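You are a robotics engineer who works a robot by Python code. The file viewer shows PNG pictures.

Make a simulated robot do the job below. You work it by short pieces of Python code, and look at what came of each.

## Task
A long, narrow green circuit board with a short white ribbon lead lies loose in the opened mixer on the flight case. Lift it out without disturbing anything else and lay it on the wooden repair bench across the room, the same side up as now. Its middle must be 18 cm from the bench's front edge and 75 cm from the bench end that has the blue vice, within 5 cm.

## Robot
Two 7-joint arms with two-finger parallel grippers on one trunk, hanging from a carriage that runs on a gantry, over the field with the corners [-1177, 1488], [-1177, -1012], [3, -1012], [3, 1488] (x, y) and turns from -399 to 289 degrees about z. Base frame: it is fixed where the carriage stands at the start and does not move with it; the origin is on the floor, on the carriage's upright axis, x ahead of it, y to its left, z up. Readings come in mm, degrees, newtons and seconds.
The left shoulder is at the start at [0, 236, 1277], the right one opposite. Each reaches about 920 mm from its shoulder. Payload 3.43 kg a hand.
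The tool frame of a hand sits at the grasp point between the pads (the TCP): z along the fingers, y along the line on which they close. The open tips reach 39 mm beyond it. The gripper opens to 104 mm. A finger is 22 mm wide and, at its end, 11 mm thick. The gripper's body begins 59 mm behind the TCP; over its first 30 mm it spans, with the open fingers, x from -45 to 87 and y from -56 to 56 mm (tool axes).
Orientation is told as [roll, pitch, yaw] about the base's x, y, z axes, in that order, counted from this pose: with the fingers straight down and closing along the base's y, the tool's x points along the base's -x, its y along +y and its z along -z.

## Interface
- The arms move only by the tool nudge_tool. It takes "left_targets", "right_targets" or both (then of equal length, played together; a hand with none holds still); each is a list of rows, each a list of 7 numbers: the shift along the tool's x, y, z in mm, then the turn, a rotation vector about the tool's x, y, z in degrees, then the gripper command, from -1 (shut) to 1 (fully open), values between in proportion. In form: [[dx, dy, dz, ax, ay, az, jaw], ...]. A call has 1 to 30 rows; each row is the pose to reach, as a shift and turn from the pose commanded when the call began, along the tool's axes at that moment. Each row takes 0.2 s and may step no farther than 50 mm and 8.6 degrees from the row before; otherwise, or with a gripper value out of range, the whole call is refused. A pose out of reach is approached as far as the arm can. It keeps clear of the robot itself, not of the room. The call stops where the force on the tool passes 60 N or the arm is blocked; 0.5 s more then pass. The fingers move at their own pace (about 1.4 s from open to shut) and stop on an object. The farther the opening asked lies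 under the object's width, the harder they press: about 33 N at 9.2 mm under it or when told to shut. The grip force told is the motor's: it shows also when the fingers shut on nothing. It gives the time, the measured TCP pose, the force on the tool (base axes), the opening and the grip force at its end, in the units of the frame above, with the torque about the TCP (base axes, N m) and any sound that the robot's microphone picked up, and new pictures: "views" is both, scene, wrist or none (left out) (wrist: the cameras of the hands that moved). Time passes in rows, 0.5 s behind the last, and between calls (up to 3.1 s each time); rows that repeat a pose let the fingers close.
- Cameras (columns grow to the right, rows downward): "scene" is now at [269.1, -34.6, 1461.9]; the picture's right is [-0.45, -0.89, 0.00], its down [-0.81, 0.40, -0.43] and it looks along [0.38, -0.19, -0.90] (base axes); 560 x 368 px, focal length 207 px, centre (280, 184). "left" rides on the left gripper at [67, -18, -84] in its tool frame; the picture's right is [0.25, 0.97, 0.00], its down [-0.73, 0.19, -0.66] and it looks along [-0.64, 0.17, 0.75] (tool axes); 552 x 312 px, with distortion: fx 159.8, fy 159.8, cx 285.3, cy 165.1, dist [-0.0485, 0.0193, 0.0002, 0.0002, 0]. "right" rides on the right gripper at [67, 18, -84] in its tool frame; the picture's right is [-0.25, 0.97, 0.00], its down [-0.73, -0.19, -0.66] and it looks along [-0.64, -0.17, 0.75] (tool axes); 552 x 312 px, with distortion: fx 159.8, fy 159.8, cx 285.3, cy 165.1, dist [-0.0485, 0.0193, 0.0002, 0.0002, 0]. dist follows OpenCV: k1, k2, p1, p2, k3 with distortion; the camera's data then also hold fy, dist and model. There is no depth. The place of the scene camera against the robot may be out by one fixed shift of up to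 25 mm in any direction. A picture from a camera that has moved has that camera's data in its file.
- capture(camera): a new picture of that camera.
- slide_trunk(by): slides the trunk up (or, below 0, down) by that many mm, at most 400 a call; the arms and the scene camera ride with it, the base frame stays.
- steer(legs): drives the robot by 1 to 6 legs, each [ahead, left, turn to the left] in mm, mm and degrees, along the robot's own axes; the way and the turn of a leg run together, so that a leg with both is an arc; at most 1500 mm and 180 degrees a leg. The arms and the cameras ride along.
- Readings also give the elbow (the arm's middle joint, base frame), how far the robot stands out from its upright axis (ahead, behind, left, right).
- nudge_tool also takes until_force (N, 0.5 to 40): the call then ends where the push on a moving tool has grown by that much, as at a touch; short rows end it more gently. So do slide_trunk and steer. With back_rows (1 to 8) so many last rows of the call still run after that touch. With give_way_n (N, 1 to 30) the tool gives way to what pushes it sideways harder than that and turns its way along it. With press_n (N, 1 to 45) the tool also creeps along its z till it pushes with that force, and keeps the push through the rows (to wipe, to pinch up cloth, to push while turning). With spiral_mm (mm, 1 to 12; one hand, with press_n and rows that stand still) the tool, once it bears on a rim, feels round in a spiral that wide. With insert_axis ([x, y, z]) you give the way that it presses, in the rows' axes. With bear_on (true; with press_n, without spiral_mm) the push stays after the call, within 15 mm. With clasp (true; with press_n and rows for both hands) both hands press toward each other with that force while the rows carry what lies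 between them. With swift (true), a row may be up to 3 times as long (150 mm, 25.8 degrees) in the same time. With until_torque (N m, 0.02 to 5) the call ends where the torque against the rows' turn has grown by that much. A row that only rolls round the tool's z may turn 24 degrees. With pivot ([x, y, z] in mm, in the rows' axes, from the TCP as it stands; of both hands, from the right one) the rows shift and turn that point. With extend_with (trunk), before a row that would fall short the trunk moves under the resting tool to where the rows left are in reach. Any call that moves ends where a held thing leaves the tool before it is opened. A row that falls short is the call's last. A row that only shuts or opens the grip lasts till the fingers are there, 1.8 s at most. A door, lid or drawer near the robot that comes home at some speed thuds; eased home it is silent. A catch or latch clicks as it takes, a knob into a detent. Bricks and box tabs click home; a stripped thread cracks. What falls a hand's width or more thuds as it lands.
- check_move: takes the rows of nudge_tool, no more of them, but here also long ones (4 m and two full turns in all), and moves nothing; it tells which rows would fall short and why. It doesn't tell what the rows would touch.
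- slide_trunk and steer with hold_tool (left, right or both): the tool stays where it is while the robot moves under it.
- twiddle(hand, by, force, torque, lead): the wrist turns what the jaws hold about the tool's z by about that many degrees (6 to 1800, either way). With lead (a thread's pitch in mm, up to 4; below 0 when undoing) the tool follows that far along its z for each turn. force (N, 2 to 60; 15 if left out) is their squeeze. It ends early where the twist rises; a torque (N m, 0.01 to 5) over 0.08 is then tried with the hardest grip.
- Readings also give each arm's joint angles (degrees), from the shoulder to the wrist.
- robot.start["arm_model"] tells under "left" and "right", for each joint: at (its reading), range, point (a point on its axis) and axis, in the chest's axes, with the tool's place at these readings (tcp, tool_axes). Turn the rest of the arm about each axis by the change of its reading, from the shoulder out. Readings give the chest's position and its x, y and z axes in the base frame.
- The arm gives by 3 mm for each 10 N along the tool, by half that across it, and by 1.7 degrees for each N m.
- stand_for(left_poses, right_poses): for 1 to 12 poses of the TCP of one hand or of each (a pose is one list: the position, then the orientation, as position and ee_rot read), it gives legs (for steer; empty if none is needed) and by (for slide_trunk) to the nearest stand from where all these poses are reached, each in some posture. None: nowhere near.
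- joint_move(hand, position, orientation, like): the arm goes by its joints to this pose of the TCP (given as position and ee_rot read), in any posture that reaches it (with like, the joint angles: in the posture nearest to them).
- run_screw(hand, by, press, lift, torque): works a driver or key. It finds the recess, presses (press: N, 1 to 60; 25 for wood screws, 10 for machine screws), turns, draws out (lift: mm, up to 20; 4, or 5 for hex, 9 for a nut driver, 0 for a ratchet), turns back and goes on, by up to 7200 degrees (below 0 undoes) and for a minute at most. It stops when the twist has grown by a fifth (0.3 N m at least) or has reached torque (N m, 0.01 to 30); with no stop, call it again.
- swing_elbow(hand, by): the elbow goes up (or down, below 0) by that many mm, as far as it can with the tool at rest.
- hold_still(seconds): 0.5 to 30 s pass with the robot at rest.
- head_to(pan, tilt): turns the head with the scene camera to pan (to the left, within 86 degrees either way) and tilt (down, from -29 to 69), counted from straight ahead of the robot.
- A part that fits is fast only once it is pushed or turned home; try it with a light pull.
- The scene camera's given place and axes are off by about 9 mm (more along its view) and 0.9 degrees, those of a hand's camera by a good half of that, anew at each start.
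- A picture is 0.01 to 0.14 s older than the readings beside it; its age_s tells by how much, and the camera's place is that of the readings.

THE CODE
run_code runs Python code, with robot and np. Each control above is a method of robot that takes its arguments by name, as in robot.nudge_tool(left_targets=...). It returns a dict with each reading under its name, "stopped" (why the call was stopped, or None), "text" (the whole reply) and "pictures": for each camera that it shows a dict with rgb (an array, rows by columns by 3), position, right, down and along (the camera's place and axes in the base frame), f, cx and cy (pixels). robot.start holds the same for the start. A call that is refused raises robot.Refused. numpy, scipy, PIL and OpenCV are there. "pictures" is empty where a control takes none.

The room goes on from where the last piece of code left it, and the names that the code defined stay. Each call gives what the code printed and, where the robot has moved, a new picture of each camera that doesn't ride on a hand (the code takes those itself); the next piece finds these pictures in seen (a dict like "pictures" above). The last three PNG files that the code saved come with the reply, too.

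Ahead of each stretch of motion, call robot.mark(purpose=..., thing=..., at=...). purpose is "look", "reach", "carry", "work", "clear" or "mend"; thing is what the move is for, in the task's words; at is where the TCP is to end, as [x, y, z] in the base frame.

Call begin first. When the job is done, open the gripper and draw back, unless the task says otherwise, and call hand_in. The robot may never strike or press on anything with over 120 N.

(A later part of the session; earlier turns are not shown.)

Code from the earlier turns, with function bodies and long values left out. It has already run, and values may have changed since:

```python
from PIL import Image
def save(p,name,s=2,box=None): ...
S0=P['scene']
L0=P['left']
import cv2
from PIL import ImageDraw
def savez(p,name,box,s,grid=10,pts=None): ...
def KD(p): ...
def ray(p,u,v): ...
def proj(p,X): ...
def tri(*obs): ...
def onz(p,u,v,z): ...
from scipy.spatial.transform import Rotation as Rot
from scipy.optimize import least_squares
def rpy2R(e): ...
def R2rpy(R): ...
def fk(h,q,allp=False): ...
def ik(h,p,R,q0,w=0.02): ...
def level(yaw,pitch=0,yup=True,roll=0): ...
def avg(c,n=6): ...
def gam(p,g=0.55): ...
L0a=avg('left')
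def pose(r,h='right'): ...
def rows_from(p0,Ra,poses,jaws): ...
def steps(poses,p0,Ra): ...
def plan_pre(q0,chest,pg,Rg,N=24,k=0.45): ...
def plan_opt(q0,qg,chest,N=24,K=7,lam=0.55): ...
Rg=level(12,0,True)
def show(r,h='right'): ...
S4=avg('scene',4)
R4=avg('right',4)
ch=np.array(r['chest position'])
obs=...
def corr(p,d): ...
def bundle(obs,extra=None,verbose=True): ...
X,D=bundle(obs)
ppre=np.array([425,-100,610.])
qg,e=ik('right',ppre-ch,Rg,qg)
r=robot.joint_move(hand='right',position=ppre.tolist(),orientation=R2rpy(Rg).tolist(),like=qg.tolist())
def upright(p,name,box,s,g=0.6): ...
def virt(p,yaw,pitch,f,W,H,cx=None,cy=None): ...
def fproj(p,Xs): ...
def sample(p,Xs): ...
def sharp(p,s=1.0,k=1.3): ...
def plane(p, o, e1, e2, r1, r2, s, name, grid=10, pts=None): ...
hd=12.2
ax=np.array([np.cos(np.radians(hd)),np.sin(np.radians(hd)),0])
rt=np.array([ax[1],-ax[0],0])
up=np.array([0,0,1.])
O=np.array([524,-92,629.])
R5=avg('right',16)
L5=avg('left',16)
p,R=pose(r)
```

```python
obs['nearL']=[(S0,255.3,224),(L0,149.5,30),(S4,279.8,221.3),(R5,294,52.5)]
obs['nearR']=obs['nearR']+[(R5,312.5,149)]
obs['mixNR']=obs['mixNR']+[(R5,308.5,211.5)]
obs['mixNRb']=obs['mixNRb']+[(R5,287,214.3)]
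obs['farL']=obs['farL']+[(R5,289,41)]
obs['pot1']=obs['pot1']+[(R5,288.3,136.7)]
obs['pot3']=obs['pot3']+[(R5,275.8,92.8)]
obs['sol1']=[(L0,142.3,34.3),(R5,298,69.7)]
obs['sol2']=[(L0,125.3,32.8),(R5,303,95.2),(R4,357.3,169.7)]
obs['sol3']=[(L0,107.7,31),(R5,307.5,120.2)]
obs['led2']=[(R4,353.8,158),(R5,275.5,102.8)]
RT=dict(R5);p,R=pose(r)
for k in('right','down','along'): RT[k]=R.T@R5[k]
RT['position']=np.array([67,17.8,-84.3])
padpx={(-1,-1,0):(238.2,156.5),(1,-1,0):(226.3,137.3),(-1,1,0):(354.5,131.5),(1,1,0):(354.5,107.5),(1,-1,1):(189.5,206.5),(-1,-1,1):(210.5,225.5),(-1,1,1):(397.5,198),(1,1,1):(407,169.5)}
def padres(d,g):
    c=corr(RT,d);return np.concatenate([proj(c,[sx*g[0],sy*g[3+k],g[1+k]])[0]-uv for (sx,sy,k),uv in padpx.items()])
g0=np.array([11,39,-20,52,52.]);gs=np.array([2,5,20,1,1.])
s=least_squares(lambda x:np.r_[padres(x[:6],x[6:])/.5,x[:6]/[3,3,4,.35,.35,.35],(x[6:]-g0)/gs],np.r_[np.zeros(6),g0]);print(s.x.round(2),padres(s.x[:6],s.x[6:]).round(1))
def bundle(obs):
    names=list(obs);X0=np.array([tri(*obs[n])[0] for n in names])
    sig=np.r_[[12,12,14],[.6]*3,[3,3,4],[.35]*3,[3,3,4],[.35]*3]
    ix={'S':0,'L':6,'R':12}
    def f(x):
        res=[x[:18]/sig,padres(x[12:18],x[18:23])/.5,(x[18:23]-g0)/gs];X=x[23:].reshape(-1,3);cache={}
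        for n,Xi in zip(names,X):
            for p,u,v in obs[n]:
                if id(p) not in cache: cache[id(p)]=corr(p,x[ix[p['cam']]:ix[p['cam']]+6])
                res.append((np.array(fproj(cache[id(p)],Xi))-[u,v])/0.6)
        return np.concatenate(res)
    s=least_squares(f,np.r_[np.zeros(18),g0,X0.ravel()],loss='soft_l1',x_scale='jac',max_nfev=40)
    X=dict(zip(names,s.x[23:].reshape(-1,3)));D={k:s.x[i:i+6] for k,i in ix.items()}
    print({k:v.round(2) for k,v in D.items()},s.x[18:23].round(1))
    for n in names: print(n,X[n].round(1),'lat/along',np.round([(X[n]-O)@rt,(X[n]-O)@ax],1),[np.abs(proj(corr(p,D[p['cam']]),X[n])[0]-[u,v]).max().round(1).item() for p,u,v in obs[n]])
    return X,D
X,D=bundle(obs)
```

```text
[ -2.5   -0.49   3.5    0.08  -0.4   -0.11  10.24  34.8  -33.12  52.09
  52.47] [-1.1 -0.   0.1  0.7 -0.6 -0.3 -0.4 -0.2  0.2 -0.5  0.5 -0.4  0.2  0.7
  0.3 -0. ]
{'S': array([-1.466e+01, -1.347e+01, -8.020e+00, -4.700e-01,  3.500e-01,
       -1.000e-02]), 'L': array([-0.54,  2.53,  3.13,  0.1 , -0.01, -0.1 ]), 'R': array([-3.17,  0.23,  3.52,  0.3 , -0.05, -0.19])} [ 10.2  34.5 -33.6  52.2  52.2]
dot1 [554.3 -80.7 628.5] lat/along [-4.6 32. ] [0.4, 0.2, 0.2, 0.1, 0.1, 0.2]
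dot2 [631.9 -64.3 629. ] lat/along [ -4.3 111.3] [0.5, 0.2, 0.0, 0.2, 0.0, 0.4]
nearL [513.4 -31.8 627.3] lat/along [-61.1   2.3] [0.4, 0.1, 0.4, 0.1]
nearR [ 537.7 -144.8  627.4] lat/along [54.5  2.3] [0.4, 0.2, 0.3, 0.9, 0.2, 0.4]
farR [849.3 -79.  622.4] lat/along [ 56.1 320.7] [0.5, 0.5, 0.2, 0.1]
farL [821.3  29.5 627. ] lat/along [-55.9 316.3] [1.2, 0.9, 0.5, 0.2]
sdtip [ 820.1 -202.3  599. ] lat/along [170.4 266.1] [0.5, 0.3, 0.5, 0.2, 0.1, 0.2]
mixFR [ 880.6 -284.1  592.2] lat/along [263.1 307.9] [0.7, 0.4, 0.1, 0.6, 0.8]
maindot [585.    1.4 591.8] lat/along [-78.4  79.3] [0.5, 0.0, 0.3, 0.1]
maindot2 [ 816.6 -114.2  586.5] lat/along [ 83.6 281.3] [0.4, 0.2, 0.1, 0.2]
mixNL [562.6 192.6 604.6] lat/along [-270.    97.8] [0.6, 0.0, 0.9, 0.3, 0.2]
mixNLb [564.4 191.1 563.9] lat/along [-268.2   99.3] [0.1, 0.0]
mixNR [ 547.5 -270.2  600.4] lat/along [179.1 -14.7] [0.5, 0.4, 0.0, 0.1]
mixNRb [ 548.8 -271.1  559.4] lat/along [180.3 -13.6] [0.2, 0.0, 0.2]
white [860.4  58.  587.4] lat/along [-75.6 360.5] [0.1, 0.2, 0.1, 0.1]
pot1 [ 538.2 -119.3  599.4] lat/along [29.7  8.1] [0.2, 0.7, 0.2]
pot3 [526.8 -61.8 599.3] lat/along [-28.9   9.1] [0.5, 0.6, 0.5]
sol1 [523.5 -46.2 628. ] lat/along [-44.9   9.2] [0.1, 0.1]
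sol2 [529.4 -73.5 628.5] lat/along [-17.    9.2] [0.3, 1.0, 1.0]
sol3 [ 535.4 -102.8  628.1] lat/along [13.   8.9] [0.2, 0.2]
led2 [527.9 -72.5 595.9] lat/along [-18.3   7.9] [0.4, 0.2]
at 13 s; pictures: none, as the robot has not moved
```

```python
def ease(n): 
    t=np.linspace(0,1,n+1)[1:];return t*t*(3-2*t)
def line(p0,Ra,p1,Rb,n,e=True):
    rv=Rot.from_matrix(Ra.T@Rb).as_rotvec()
    return [(p0+(p1-p0)*s,Ra@Rot.from_rotvec(rv*s).as_matrix()) for s in (ease(n) if e else np.linspace(0,1,n+1)[1:])]
def jaw(mm): return mm/52.-1
Rg=level(hd-20,0,True);U=Rg[:,2];N=-Rg[:,0]
pa=O+U*(-80)+N*(-60.4);pa[2]=626.5;print(pa)
p0,Ra=pose(r)
ps=line(p0,Ra,pa,Rg,7);print(steps(ps,p0,Ra))
robot.mark(purpose='reach',thing='long narrow green circuit board',at=(pa+U*55).tolist())
r=robot.nudge_tool(right_targets=rows_from(p0,Ra,ps,[jaw(26)]*7));show(r)
R6=avg('right',16);R6['cam']='R'
savez(gam(sharp(R6),.55),'a.png',(230,40,400,240),6)
plane(gam(sharp(corr(R6,D['R'])),.5),O+rt*-61,-ax,-up,(-200,60),(-35,50),5,'b.png')
L6=avg('left',8);L6['cam']='L'
savez(gam(sharp(L6),.55),'c.png',(0,0,140,110),8)
```

```text
[452.93739334 -21.30158464 626.5       ]
(np.float64(18.0639738562642), np.float64(4.19271137026239))
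stopped None t 15.2
   left_position [515.6, 221.5, 774.1]
   right_position [451.9, -21.9, 627.5]
   right_ee_rot [90.2, 0.1, -97.8]
   right_wrist_force [-0.1, -0.4, 0.8]
   right_ft_torque [-0.02, -0.01, -0.02]
   right_opening 26.4
   right_grasp_force 0.1
   right_joint angles [-45.6, -16.2, 27.4, 51.6, 52.3, 68.2, 14.1]
   right_elbow [16.6, -218.2, 833.5]
   right joints allow a turn about the tool's z of [160.0, -190.0]
   trunk travel left (down, up) [-152.0, 488.0]
   robot x, y, heading [-0.5, 2.5, -0.1]
   chest position [-0.3, -0.7, 1139.7]
at 15 s; pictures: scene, a.png, b.png, c.png
```

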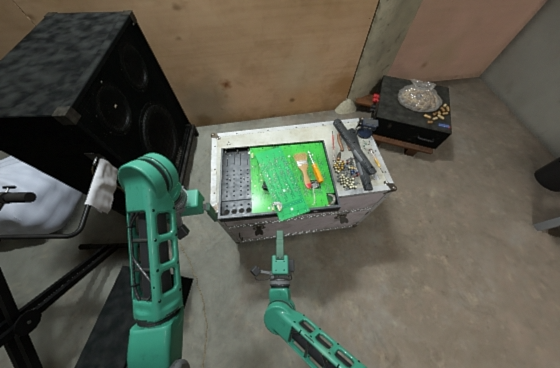

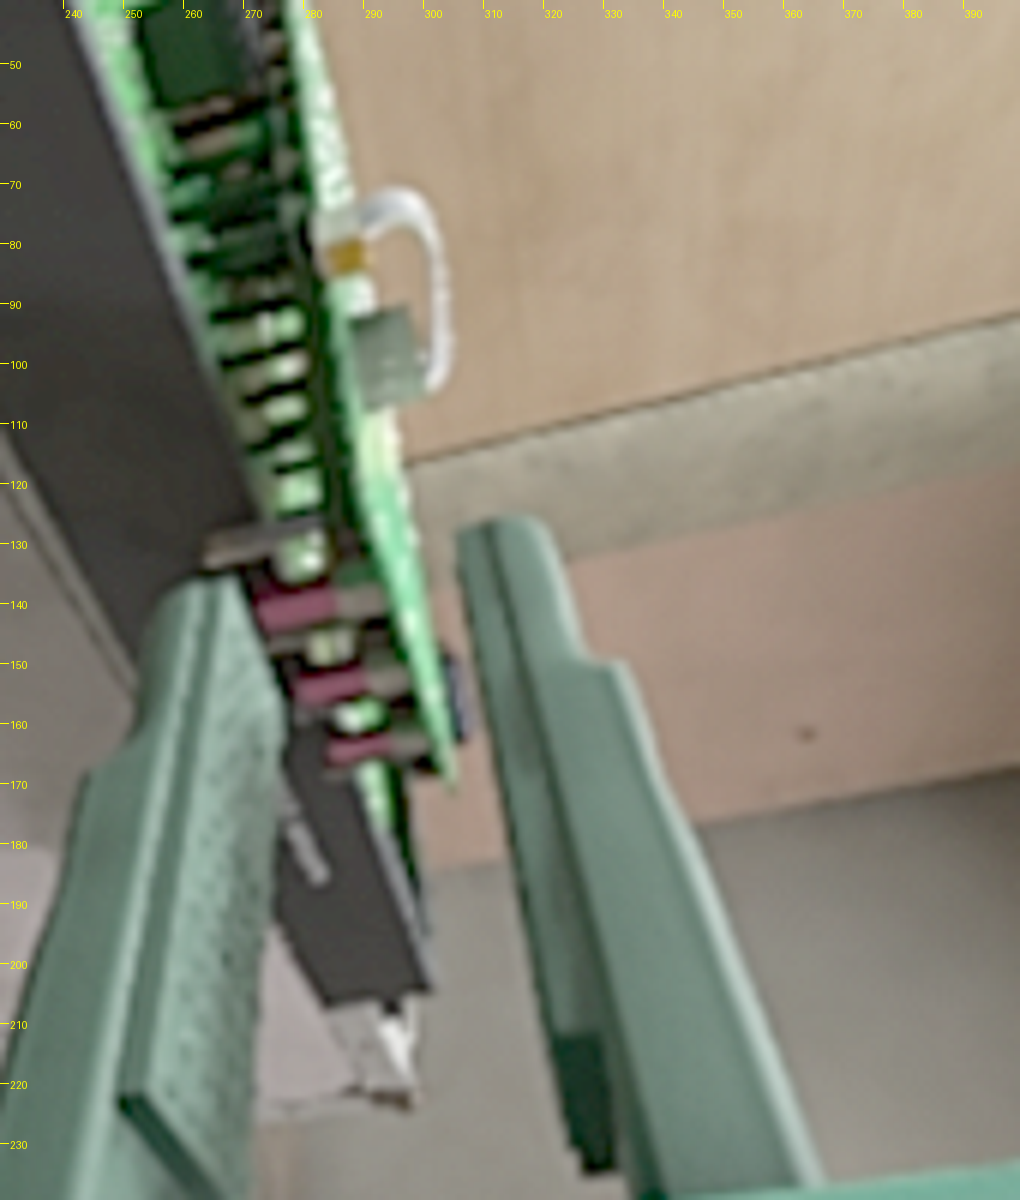

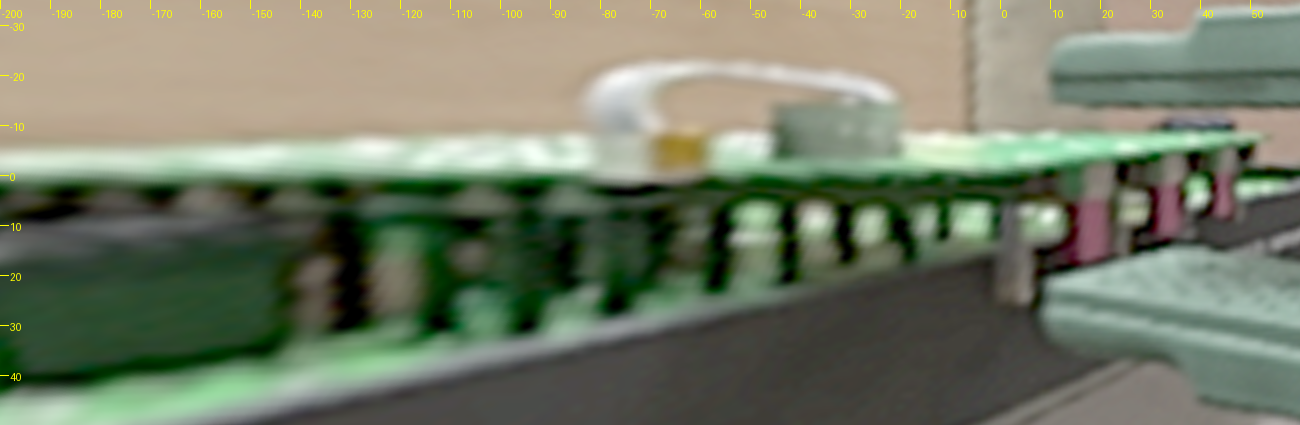

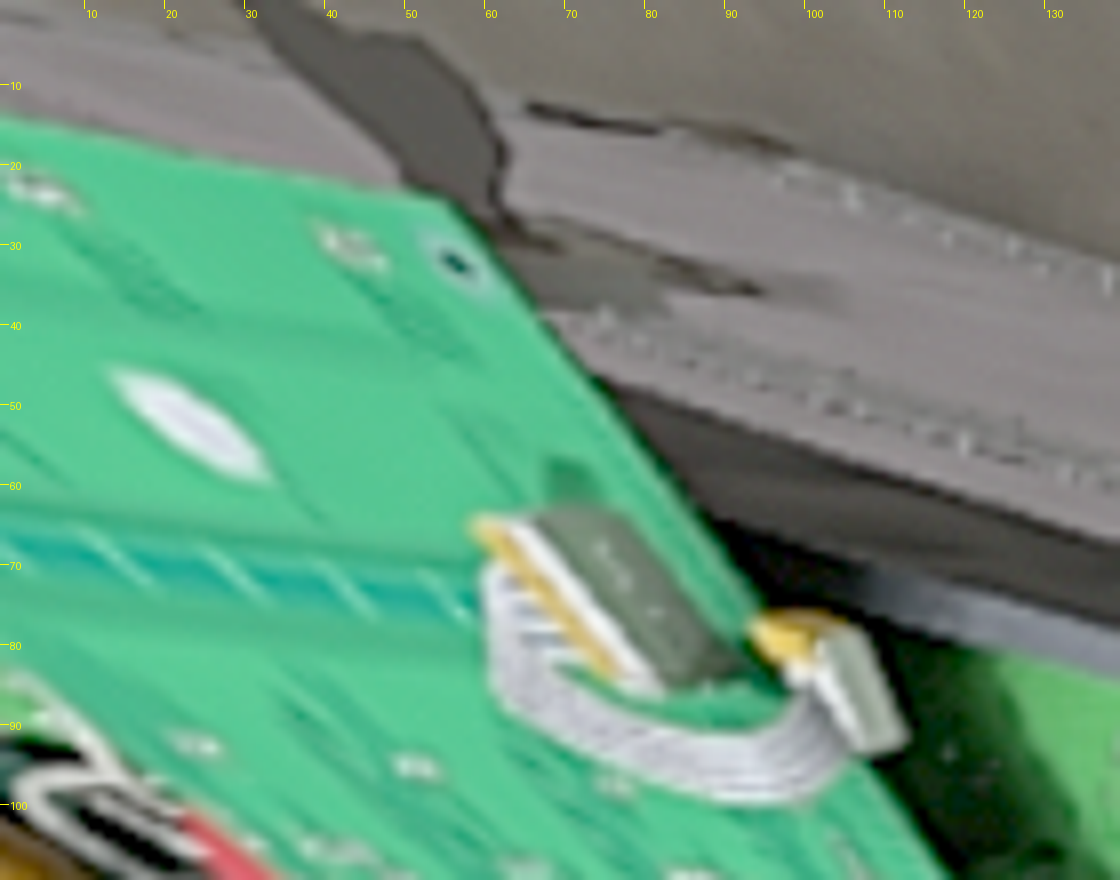

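```python
obs['nearL']=obs['nearL'][:4]+[(L6,55.7,24.3)]
obs['nearR']=obs['nearR'][:6]+[(R6,306,172)]
obs['mixNR']=obs['mixNR'][:4]+[(R6,302,204.7)]
obs['mixNRb']=obs['mixNRb'][:3]+[(R6,284,207.5)]
obs['led1']=[(R5,267.5,76.3),(R6,263.5,131.5)]
obs['pot3']=obs['pot3'][:3]+[(R6,272,141.8)]
obs['pot1']=obs['pot1'][:3]+[(R6,283.8,165.3)]
obs['sol1']=obs['sol1'][:2]+[(L6,43.2,30.3)]
obs['plug']=[(R5,294.3,36.5),(R6,287,82),(L6,100,77)]
obs['connTR']=[(L6,58,64),(R6,300,105.5)]
X,D=bundle(obs)
p,R=pose(r)
c=corr(RT,D['R'])
for P_ in ([10.2,-13.2,34.5],[-10.2,-13.2,34.5],[10.2,13.2,34.5],[10.2,-13.2,-33.6]): print(P_,proj(c,P_).round(1))
X['conn']=onz(corr(L6,D['L']),77.5,62.5,X['nearL'][2])
pc=R6['position']-R@RT['position']
print('tcp by cam',pc,p)
for n in('nearL','led1','sol1','conn','dot1','dot2','farL','farR','nearR'): print(n,(Rg.T@(X[n]-pa)).round(1))
```

```text
{'S': array([-14.99, -14.56,  -9.73,  -0.44,   0.42,   0.09]), 'L': array([ 0.22,  2.73,  4.78, -0.  , -0.26, -0.15]), 'R': array([-2.74,  0.51,  3.21,  0.23, -0.24, -0.06])} [ 10.1  33.6 -34.2  52.   52.1]
dot1 [555.6 -81.4 628.1] lat/along [-3.7 33.1] [0.5, 0.2, 0.2, 0.2, 0.1, 0.3]
dot2 [633.5 -65.2 628.7] lat/along [ -3.  112.7] [0.5, 0.2, 0.1, 0.2, 0.1, 0.3]
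nearL [515.4 -32.  627.6] lat/along [-60.4   4.2] [0.3, 0.3, 0.6, 0.3, 0.5]
nearR [ 539.  -145.6  627.5] lat/along [55.6  3.3] [0.5, 0.5, 0.3, 1.0, 0.3, 0.1, 2.0]
farR [851.4 -80.7 622.6] lat/along [ 58.2 322.4] [0.5, 0.6, 0.2, 0.1]
farL [823.4  29.  626.8] lat/along [-55.  318.2] [1.0, 0.8, 0.7, 0.3]
sdtip [ 822.  -204.3  599.2] lat/along [172.7 267.6] [0.4, 0.3, 0.6, 0.2, 0.1, 0.2]
mixFR [ 882.5 -286.7  592.4] lat/along [266.1 309.3] [0.8, 0.3, 0.1, 0.5, 0.8]
maindot [586.7   0.6 590.8] lat/along [-77.2  80.9] [0.5, 0.1, 0.3, 0.1]
maindot2 [ 818.6 -116.   586.5] lat/along [ 85.7 282.9] [0.3, 0.1, 0.1, 0.1]
mixNL [564.5 192.5 603.5] lat/along [-269.5   99.7] [0.6, 0.1, 1.2, 0.3, 0.3]
mixNLb [567.3 190.7 560.1] lat/along [-267.1  102.1] [0.2, 0.1]
mixNR [ 548.4 -271.6  600.3] lat/along [180.7 -14.1] [0.5, 0.4, 0.0, 0.4, 1.0]
mixNRb [ 549.4 -272.5  559.1] lat/along [181.8 -13.3] [0.2, 0.0, 0.4, 0.6]
white [863.   56.8 587. ] lat/along [-73.8 362.8] [0.1, 0.2, 0.2, 0.1]
pot1 [ 538.8 -120.2  599.9] lat/along [30.7  8.5] [0.2, 0.7, 0.7, 0.7]
pot3 [527.3 -62.6 600.3] lat/along [-28.1   9.4] [0.6, 0.5, 1.0, 1.2]
sol1 [525.2 -46.6 628.3] lat/along [-44.1  10.8] [0.3, 0.1, 0.2]
sol2 [530.7 -73.9 628.5] lat/along [-16.3  10.4] [0.2, 0.8, 1.1]
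sol3 [ 536.9 -103.6  627.8] lat/along [14.  10.1] [0.3, 0.3]
led2 [529.4 -73.  595.5] lat/along [-17.5   9.3] [0.4, 0.2]
led1 [525.9 -44.7 596.3] lat/along [-45.8  11.9] [1.2, 1.3]
plug [557.6 -12.5 633.2] lat/along [-70.6  49.6] [1.2, 1.0, 0.1]
connTR [551.  -39.5 642.7] lat/along [-45.6  37.5] [0.0, 0.1]
[10.2, -13.2, 34.5] [[269.8 126.8]]
[-10.2, -13.2, 34.5] [[277.1 147.1]]
[10.2, 13.2, 34.5] [[302.2 118.9]]
[10.2, -13.2, -33.6] [[258.9 193.9]]
tcp by cam [452.09230987 -21.69891937 629.37746002] [451.9 -21.9 627.5]
nearL [-2.2  1.1 63.3]
led1 [-13.3 -30.2  75.5]
sol1 [-15.2   1.8  75.1]
conn [-0.3  1.1 97.3]
dot1 [-45.6   1.6 109.9]
dot2 [-19.    2.2 184.9]
farL [1.001e+02 3.000e-01 3.602e+02]
farR [ -4.8  -3.9 402.8]
nearR [-111.5    1.   102.1]
at 15 s; pictures: none, as the robot has not moved
```

```python
for uv,y in [((267.5,135.5),-13.2),((277,157.5),-13.2),((252.5,222),-13.2)]:
    o,d=ray(c,*uv);print((o+d*(y-o[1])/d[1]).round(1))
for uv,x in [((267.5,135.5),10.2),((277,157.5),-10.2),((305.5,128),10.2),((252.5,222),10.2),((322,212),10.2)]:
    o,d=ray(c,*uv);print((o+d*(x-o[0])/d[0]).round(1))
print(R.T@np.stack([R6['right'],R6['down'],R6['along']],1)); print(np.stack([RT['right'],RT['down'],RT['along']],1))
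S6=avg('scene',8);S6['cam']='S'
plane(gam(sharp(corr(S6,D['S'])),.6),pa+[0,0,20],N,-U,(-80,120),(-130,70),5,'a.png')
plane(gam(sharp(corr(S6,D['S'])),.6),pa+[0,0,1],N,-U,(-80,120),(-130,70),5,'b.png')
```

```text
[ 11.6 -13.2  18.5]
[-11.7 -13.2  21.6]
[ 11.9 -13.2 -49.2]
[ 10.2 -13.9  21.2]
[-10.2 -12.7  19.6]
[10.2 14.3 19.2]
[ 10.2 -14.1 -48.1]
[ 10.2  14.4 -48. ]
[[-2.53506857e-01 -7.29087915e-01 -6.35806961e-01]
 [ 9.67349188e-01 -1.90934755e-01 -1.66822305e-01]
 [ 1.81022026e-04 -6.57242537e-01  7.53650395e-01]]
[[-2.52800489e-01 -7.29157326e-01 -6.35897570e-01]
 [ 9.67500000e-01 -1.91000000e-01 -1.65700000e-01]
 [-6.42323153e-04 -6.57178730e-01  7.53774642e-01]]
at 15 s; pictures: a.png, b.png
```

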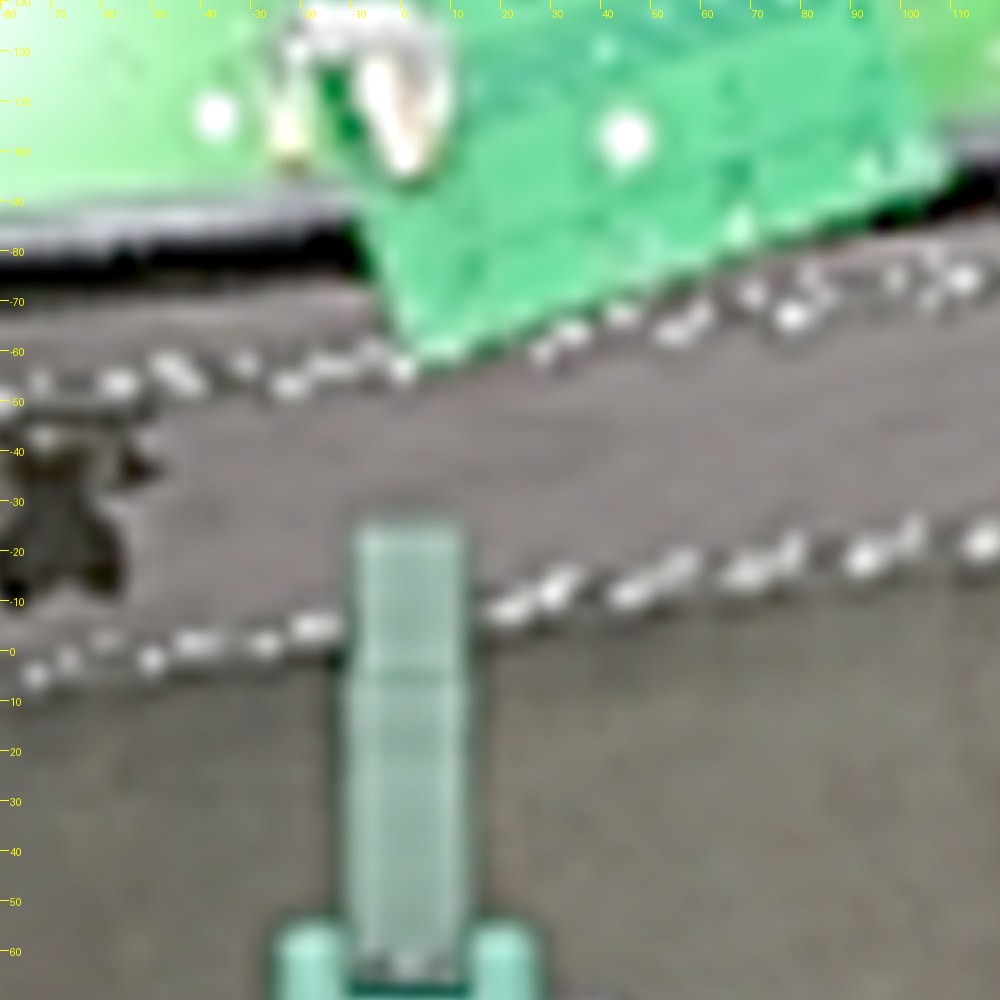

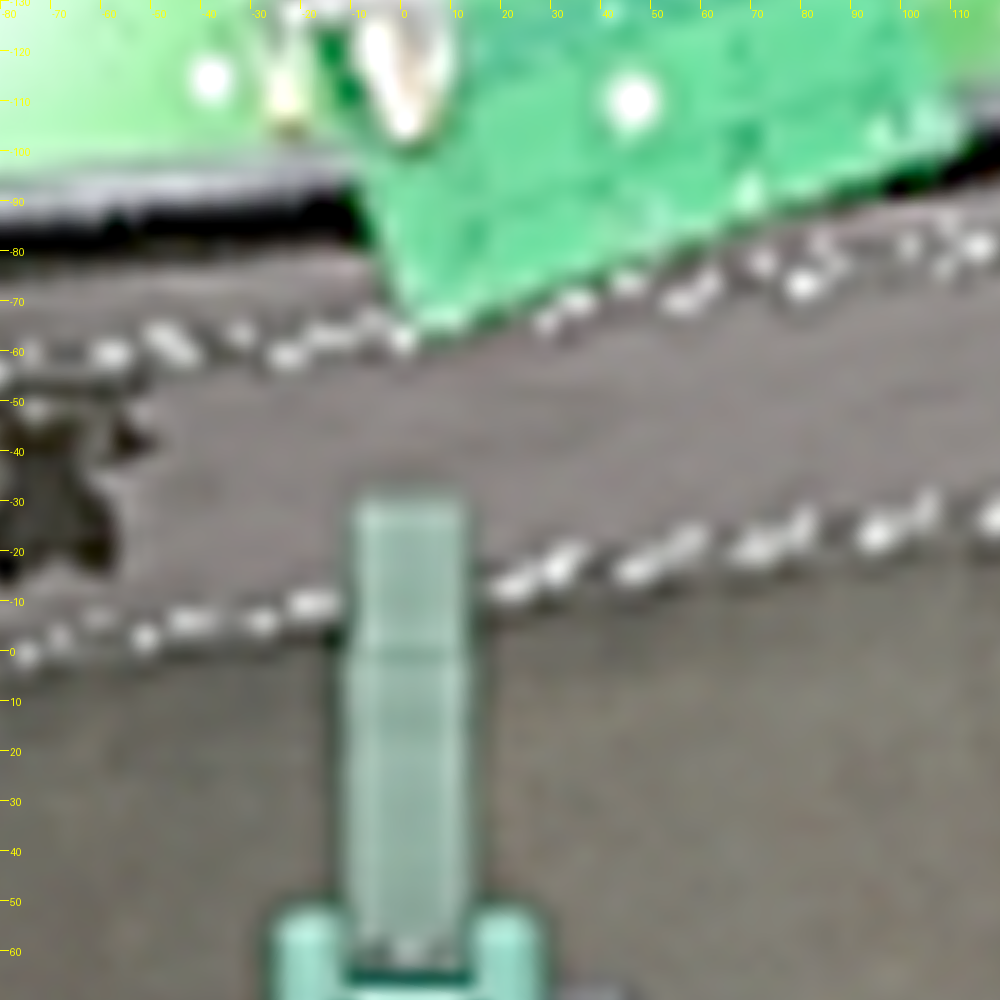

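```python
robot.mark(purpose='reach',thing='long narrow green circuit board',at=(pa+Rg@[2.5,-1.5,74]).tolist())
rows=[[2.5*min(1,2*s),-1.5*min(1,2*s),68*s,0,0,0,jaw(20)] for s in np.linspace(0,1,9)[1:]]
r=robot.nudge_tool(right_targets=rows,until_force=4);show(r)
R7=avg('right',12);R7['cam']='R'
savez(gam(sharp(R7),.5),'a.png',(220,40,360,240),6)
L7=avg('left',8);L7['cam']='L'
savez(gam(sharp(L7),.55),'c.png',(0,0,140,110),8)
S7=avg('scene',8);S7['cam']='S'
plane(gam(sharp(corr(S7,D['S'])),.8),pa+[0,0,14],N,-U,(-60,120),(-150,0),5,'b.png')
```

```text
stopped None t 18.5
   left_position [515.6, 221.5, 774.1]
   right_position [519.3, -26.9, 625.6]
   right_ee_rot [90.2, 0.0, -97.8]
   right_wrist_force [-0.1, -0.2, 0.2]
   right_ft_torque [0.03, 0.01, 0.0]
   right_opening 20.3
   right_grasp_force 0.0
   right_joint angles [-37.6, -4.7, 23.0, 43.4, 48.5, 60.7, 20.9]
   right_elbow [55.6, -190.7, 834.9]
   right joints allow a turn about the tool's z of [150.0, -200.0]
   trunk travel left (down, up) [-152.0, 488.0]
   robot x, y, heading [-0.5, 2.5, -0.1]
   chest position [-0.3, -0.7, 1139.7]
at 18 s; pictures: scene, a.png, c.png, b.png
```

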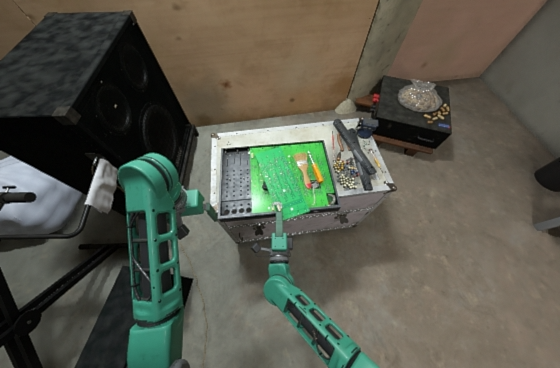

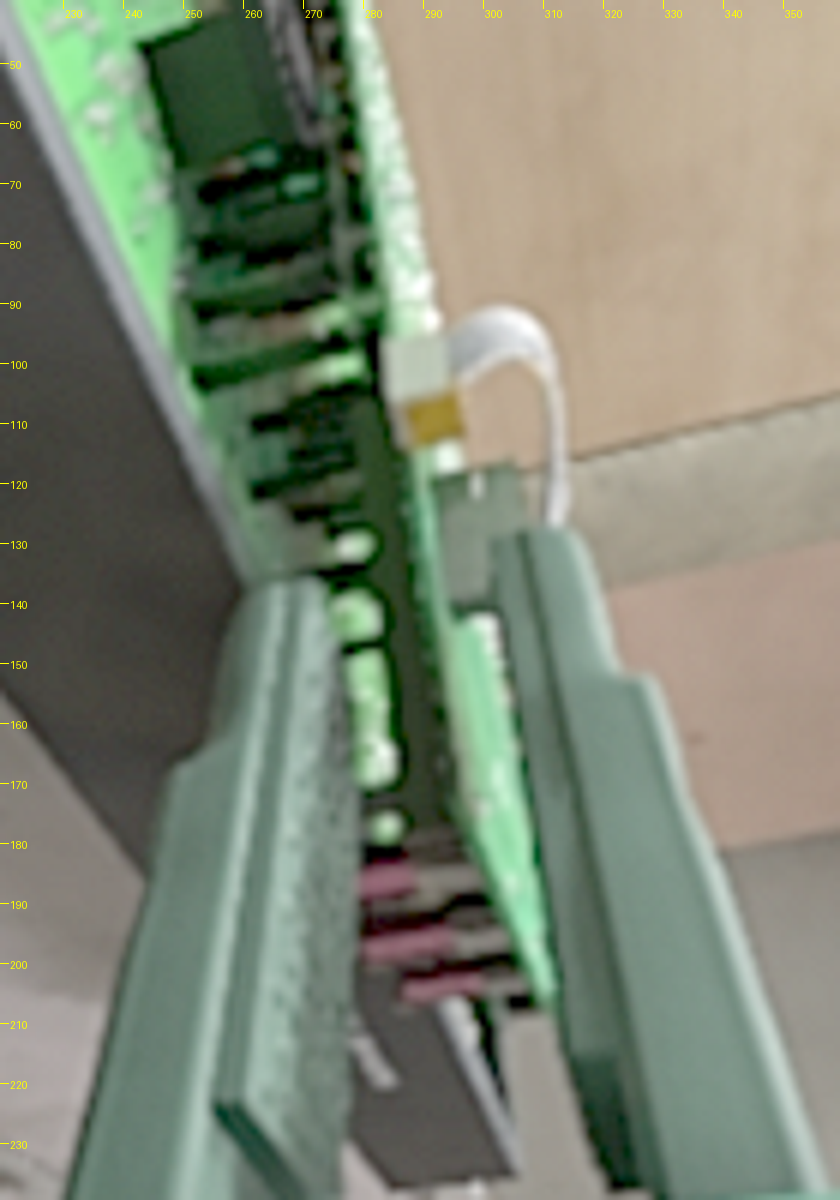

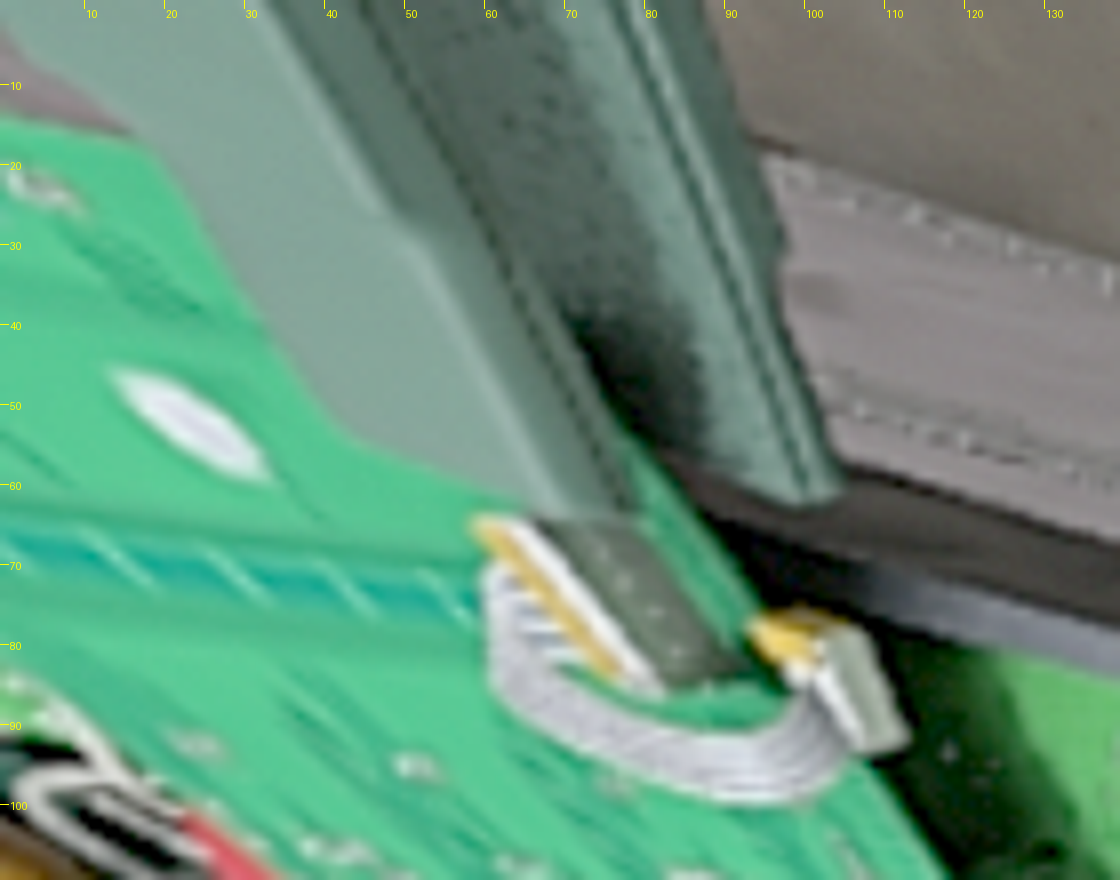

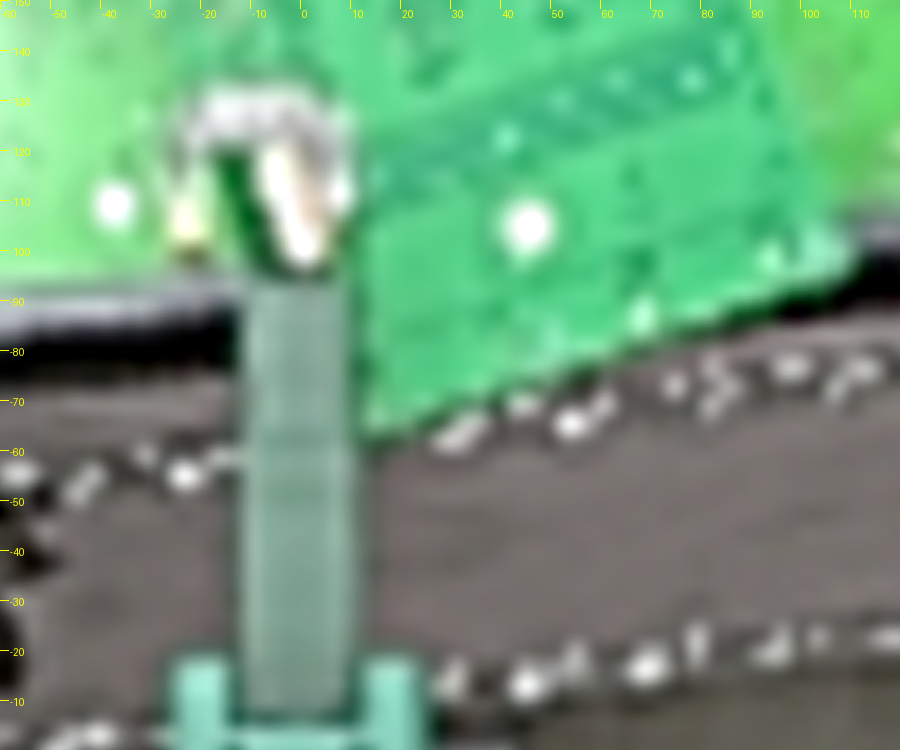

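```python
def la(P): return np.round([(P-O)@rt,(P-O)@ax,P[2]],1)
c7=corr(R7,D['R']);p,R=pose(r);print(R7['position']-R@RT['position'],p)
savez(gam(R7,.4),'a.png',(260,95,320,215),10)
g=R7['rgb'][:,:,1].astype(float)
for v in (130,143,150,155,160,165,177): print(v,g[v,276:302].astype(int).tolist())
for z in (621,619.5,618):
    print(z,[la(onz(c7,u,v,z)).tolist() for u,v in[(281,130),(283.5,155),(285,165)]])
print([la(onz(c7,u,v,627.6)).tolist() for u,v in[(289.5,130),(293,160),(295,172),(312.5,210)]])
for n in('nearL','nearR','led1','sol1','conn','plug','pot1'): print(n,proj(c7,X[n]).round(1))
```

```text
[519.58814949 -29.12929086 627.29437036] [519.3 -26.9 625.6]
130 [83, 121, 139, 140, 126, 88, 46, 22, 20, 19, 19, 22, 35, 56, 89, 118, 110, 89, 80, 79, 79, 81, 83, 86, 84, 73]
143 [113, 121, 143, 167, 178, 169, 132, 75, 27, 17, 17, 17, 17, 21, 30, 44, 70, 100, 107, 93, 87, 102, 132, 162, 170, 158]
150 [61, 70, 101, 138, 161, 162, 140, 92, 42, 20, 18, 17, 17, 17, 20, 28, 39, 63, 100, 135, 159, 172, 176, 178, 185, 189]
155 [59, 63, 92, 135, 172, 185, 168, 134, 82, 32, 18, 16, 16, 16, 15, 19, 28, 42, 76, 114, 141, 161, 178, 184, 184, 186]
160 [48, 47, 55, 85, 119, 145, 154, 135, 86, 35, 18, 17, 16, 16, 15, 14, 15, 20, 38, 76, 110, 135, 158, 177, 184, 181]
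165 [57, 54, 59, 84, 116, 143, 176, 207, 189, 121, 49, 18, 15, 16, 14, 13, 14, 18, 26, 46, 76, 106, 132, 158, 177, 186]
177 [71, 74, 69, 56, 47, 55, 81, 119, 143, 125, 78, 34, 16, 15, 15, 15, 14, 14, 15, 20, 34, 51, 75, 114, 155, 178]
621 [[-51.3, 47.2, 621.0], [-51.1, 21.8, 621.0], [-49.1, 13.9, 621.0]]
619.5 [[-44.0, 54.0, 619.5], [-43.7, 26.8, 619.5], [-41.6, 18.3, 619.5]]
618 [[-36.6, 60.8, 618.0], [-36.3, 31.7, 618.0], [-34.1, 22.7, 618.0]]
[[-46.8, 49.1, 627.6], [-49.6, 16.6, 627.6], [-47.3, 7.5, 627.6], [94.9, 11.1, 627.6]]
nearL [[291.8 167.8]]
nearR [[310.5 209.2]]
led1 [[256.2 175.2]]
sol1 [[296.1 169.7]]
conn [[290.  138.3]]
plug [[289.7 107. ]]
pot1 [[284.6 203.5]]
at 18 s; pictures: a.png
```

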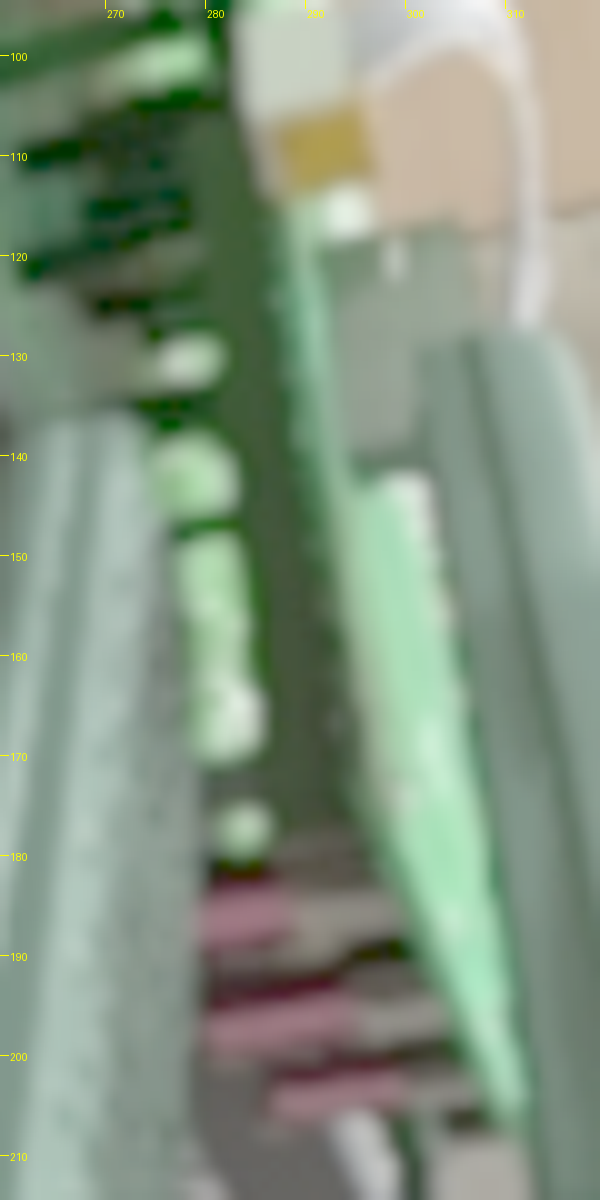

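```python
piv=np.array([-13,0,8.]);rows=[]
for s,j in [(0.5,jaw(17)),(1,jaw(13)),(1,-1),(1,-1)]:
    Rr=Rot.from_rotvec([0,np.radians(-5*s),0]).as_matrix()
    rows.append([*(piv-Rr@piv+np.array([-0.7,-0.7,3.2])*s),0,-5*s,0,j])
r=robot.nudge_tool(right_targets=[[float(x) for x in w] for w in rows]);show(r)
R8=avg('right',8);R8['cam']='R'
savez(gam(sharp(R8),.5),'a.png',(220,0,360,240),5)
L8=avg('left',6);L8['cam']='L'
savez(gam(sharp(L8),.55),'c.png',(0,0,140,110),8)
```

```text
stopped None t 20.9
   left_position [515.4, 221.7, 774.0]
   right_position [525.1, -29.6, 624.2]
   right_ee_rot [89.6, 0.0, -102.8]
   right_wrist_force [-0.7, -0.2, 0.4]
   right_mean force [-0.87, -0.44, 0.25]
   right_ft_torque [0.08, 0.33, -0.04]
   right_opening 9.7
   right_grasp_force 32.5
   right_joint angles [-38.9, -0.5, 21.9, 39.8, 51.3, 66.7, 16.6]
   right_elbow [70.3, -175.5, 844.0]
   right joints allow a turn about the tool's z of [150.0, -200.0]
   trunk travel left (down, up) [-152.0, 488.0]
   robot x, y, heading [-0.5, 2.5, -0.1]
   chest position [-0.4, -0.6, 1139.7]
at 21 s; pictures: scene, a.png, c.png
```

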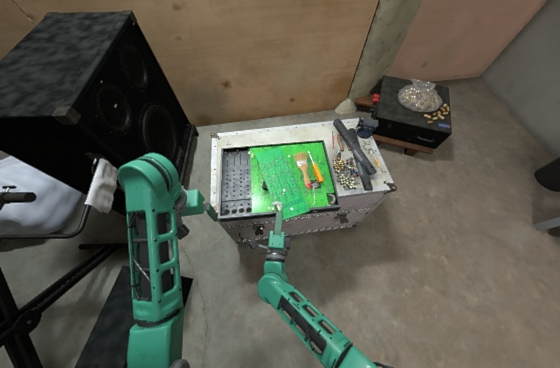

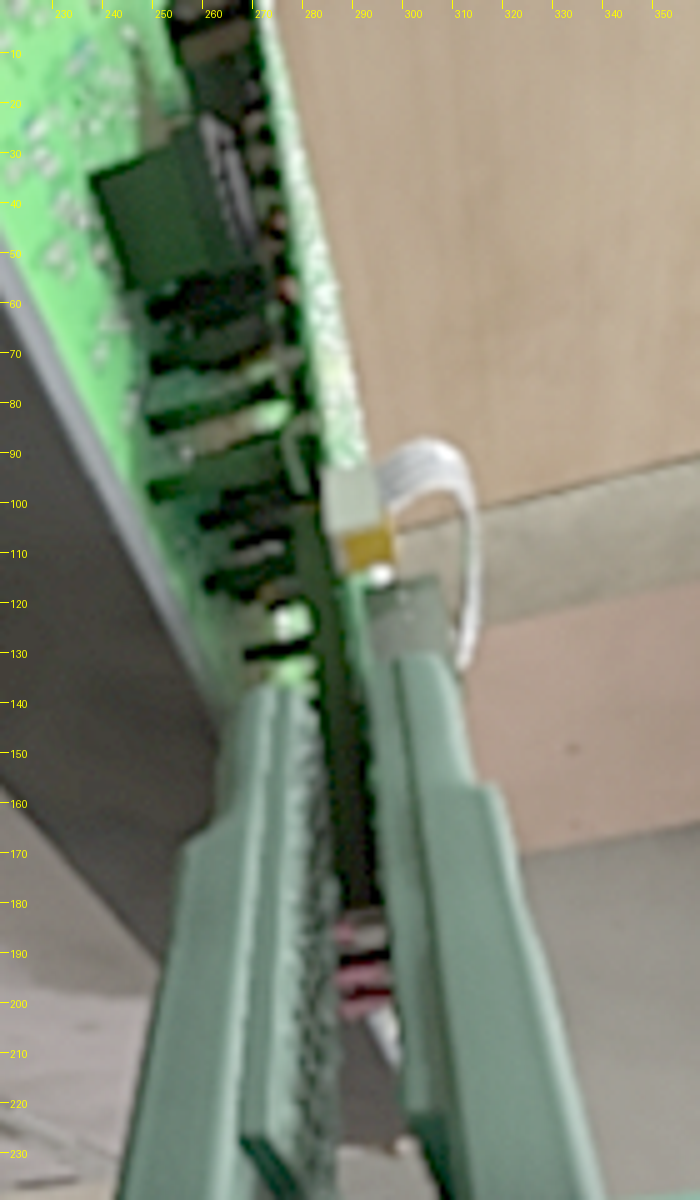

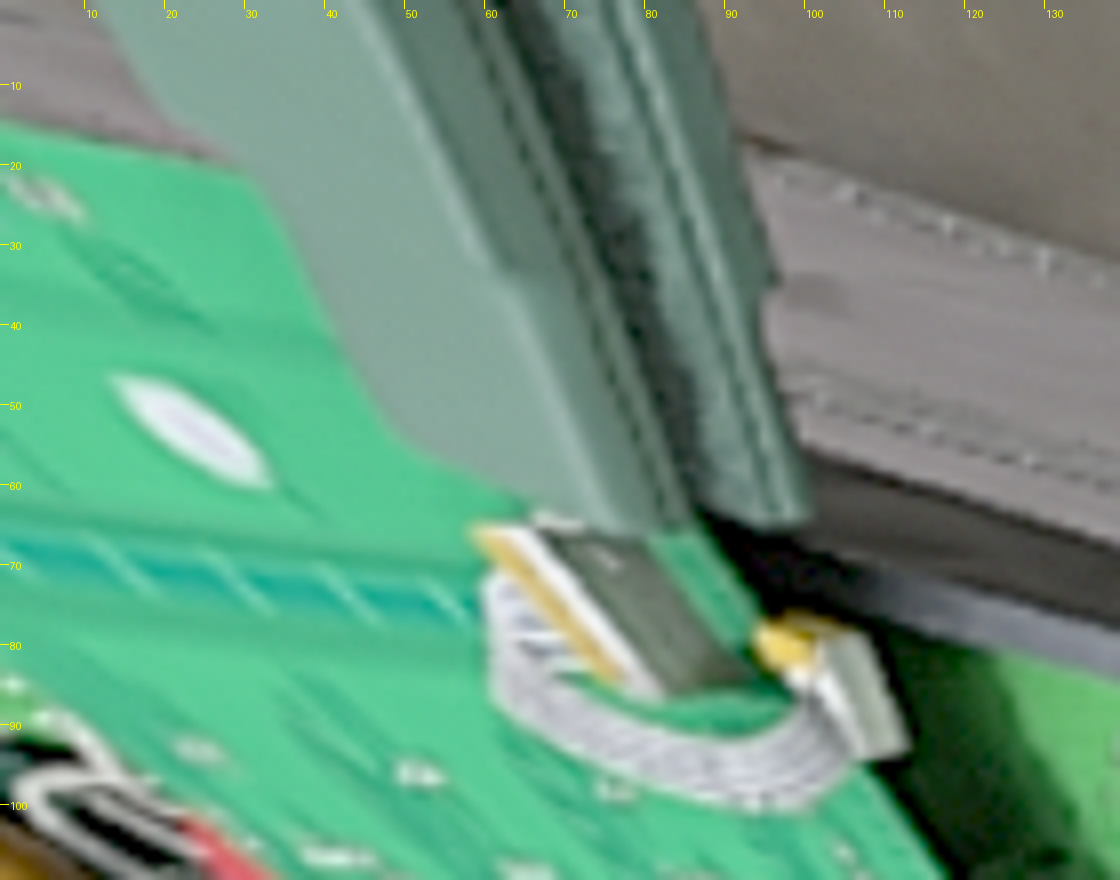

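```python
pG,RG=pose(r)
robot.mark(purpose='carry',thing='long narrow green circuit board',at=(pG+[0,0,90]).tolist())
r=robot.nudge_tool(right_targets=[[0,float(90*s),0,0,0,0,-1] for s in ease(10)]+[[0,90,0,0,0,0,-1]]*0);show(r)
R9=avg('right',8);R9['cam']='R'
savez(gam(sharp(R9),.5),'a.png',(220,0,360,240),5)
L9=avg('left',6);L9['cam']='L'
savez(gam(sharp(L9),.6),'c.png',(0,0,280,240),4,20)
S9=avg('scene',4);S9['cam']='S'
savez(S9,'b.png',(210,110,350,240),8)
```

```text
stopped None t 24.0
   left_position [515.4, 221.7, 774.0]
   right_position [524.0, -29.2, 716.0]
   right_ee_rot [90.2, -0.1, -102.6]
   right_wrist_force [0.3, 0.6, -2.6]
   right_ft_torque [0.03, 0.48, 0.01]
   right_opening 9.7
   right_grasp_force 32.4
   right_joint angles [-38.9, -15.2, 35.4, 55.6, 62.0, 61.9, 1.4]
   right_elbow [38.6, -202.7, 845.5]
   right joints allow a turn about the tool's z of [170.0, -180.0]
   trunk travel left (down, up) [-152.0, 488.0]
   robot x, y, heading [-0.5, 2.5, -0.1]
   chest position [-0.5, -0.6, 1139.7]
at 24 s; pictures: scene, a.png, c.png, b.png
```

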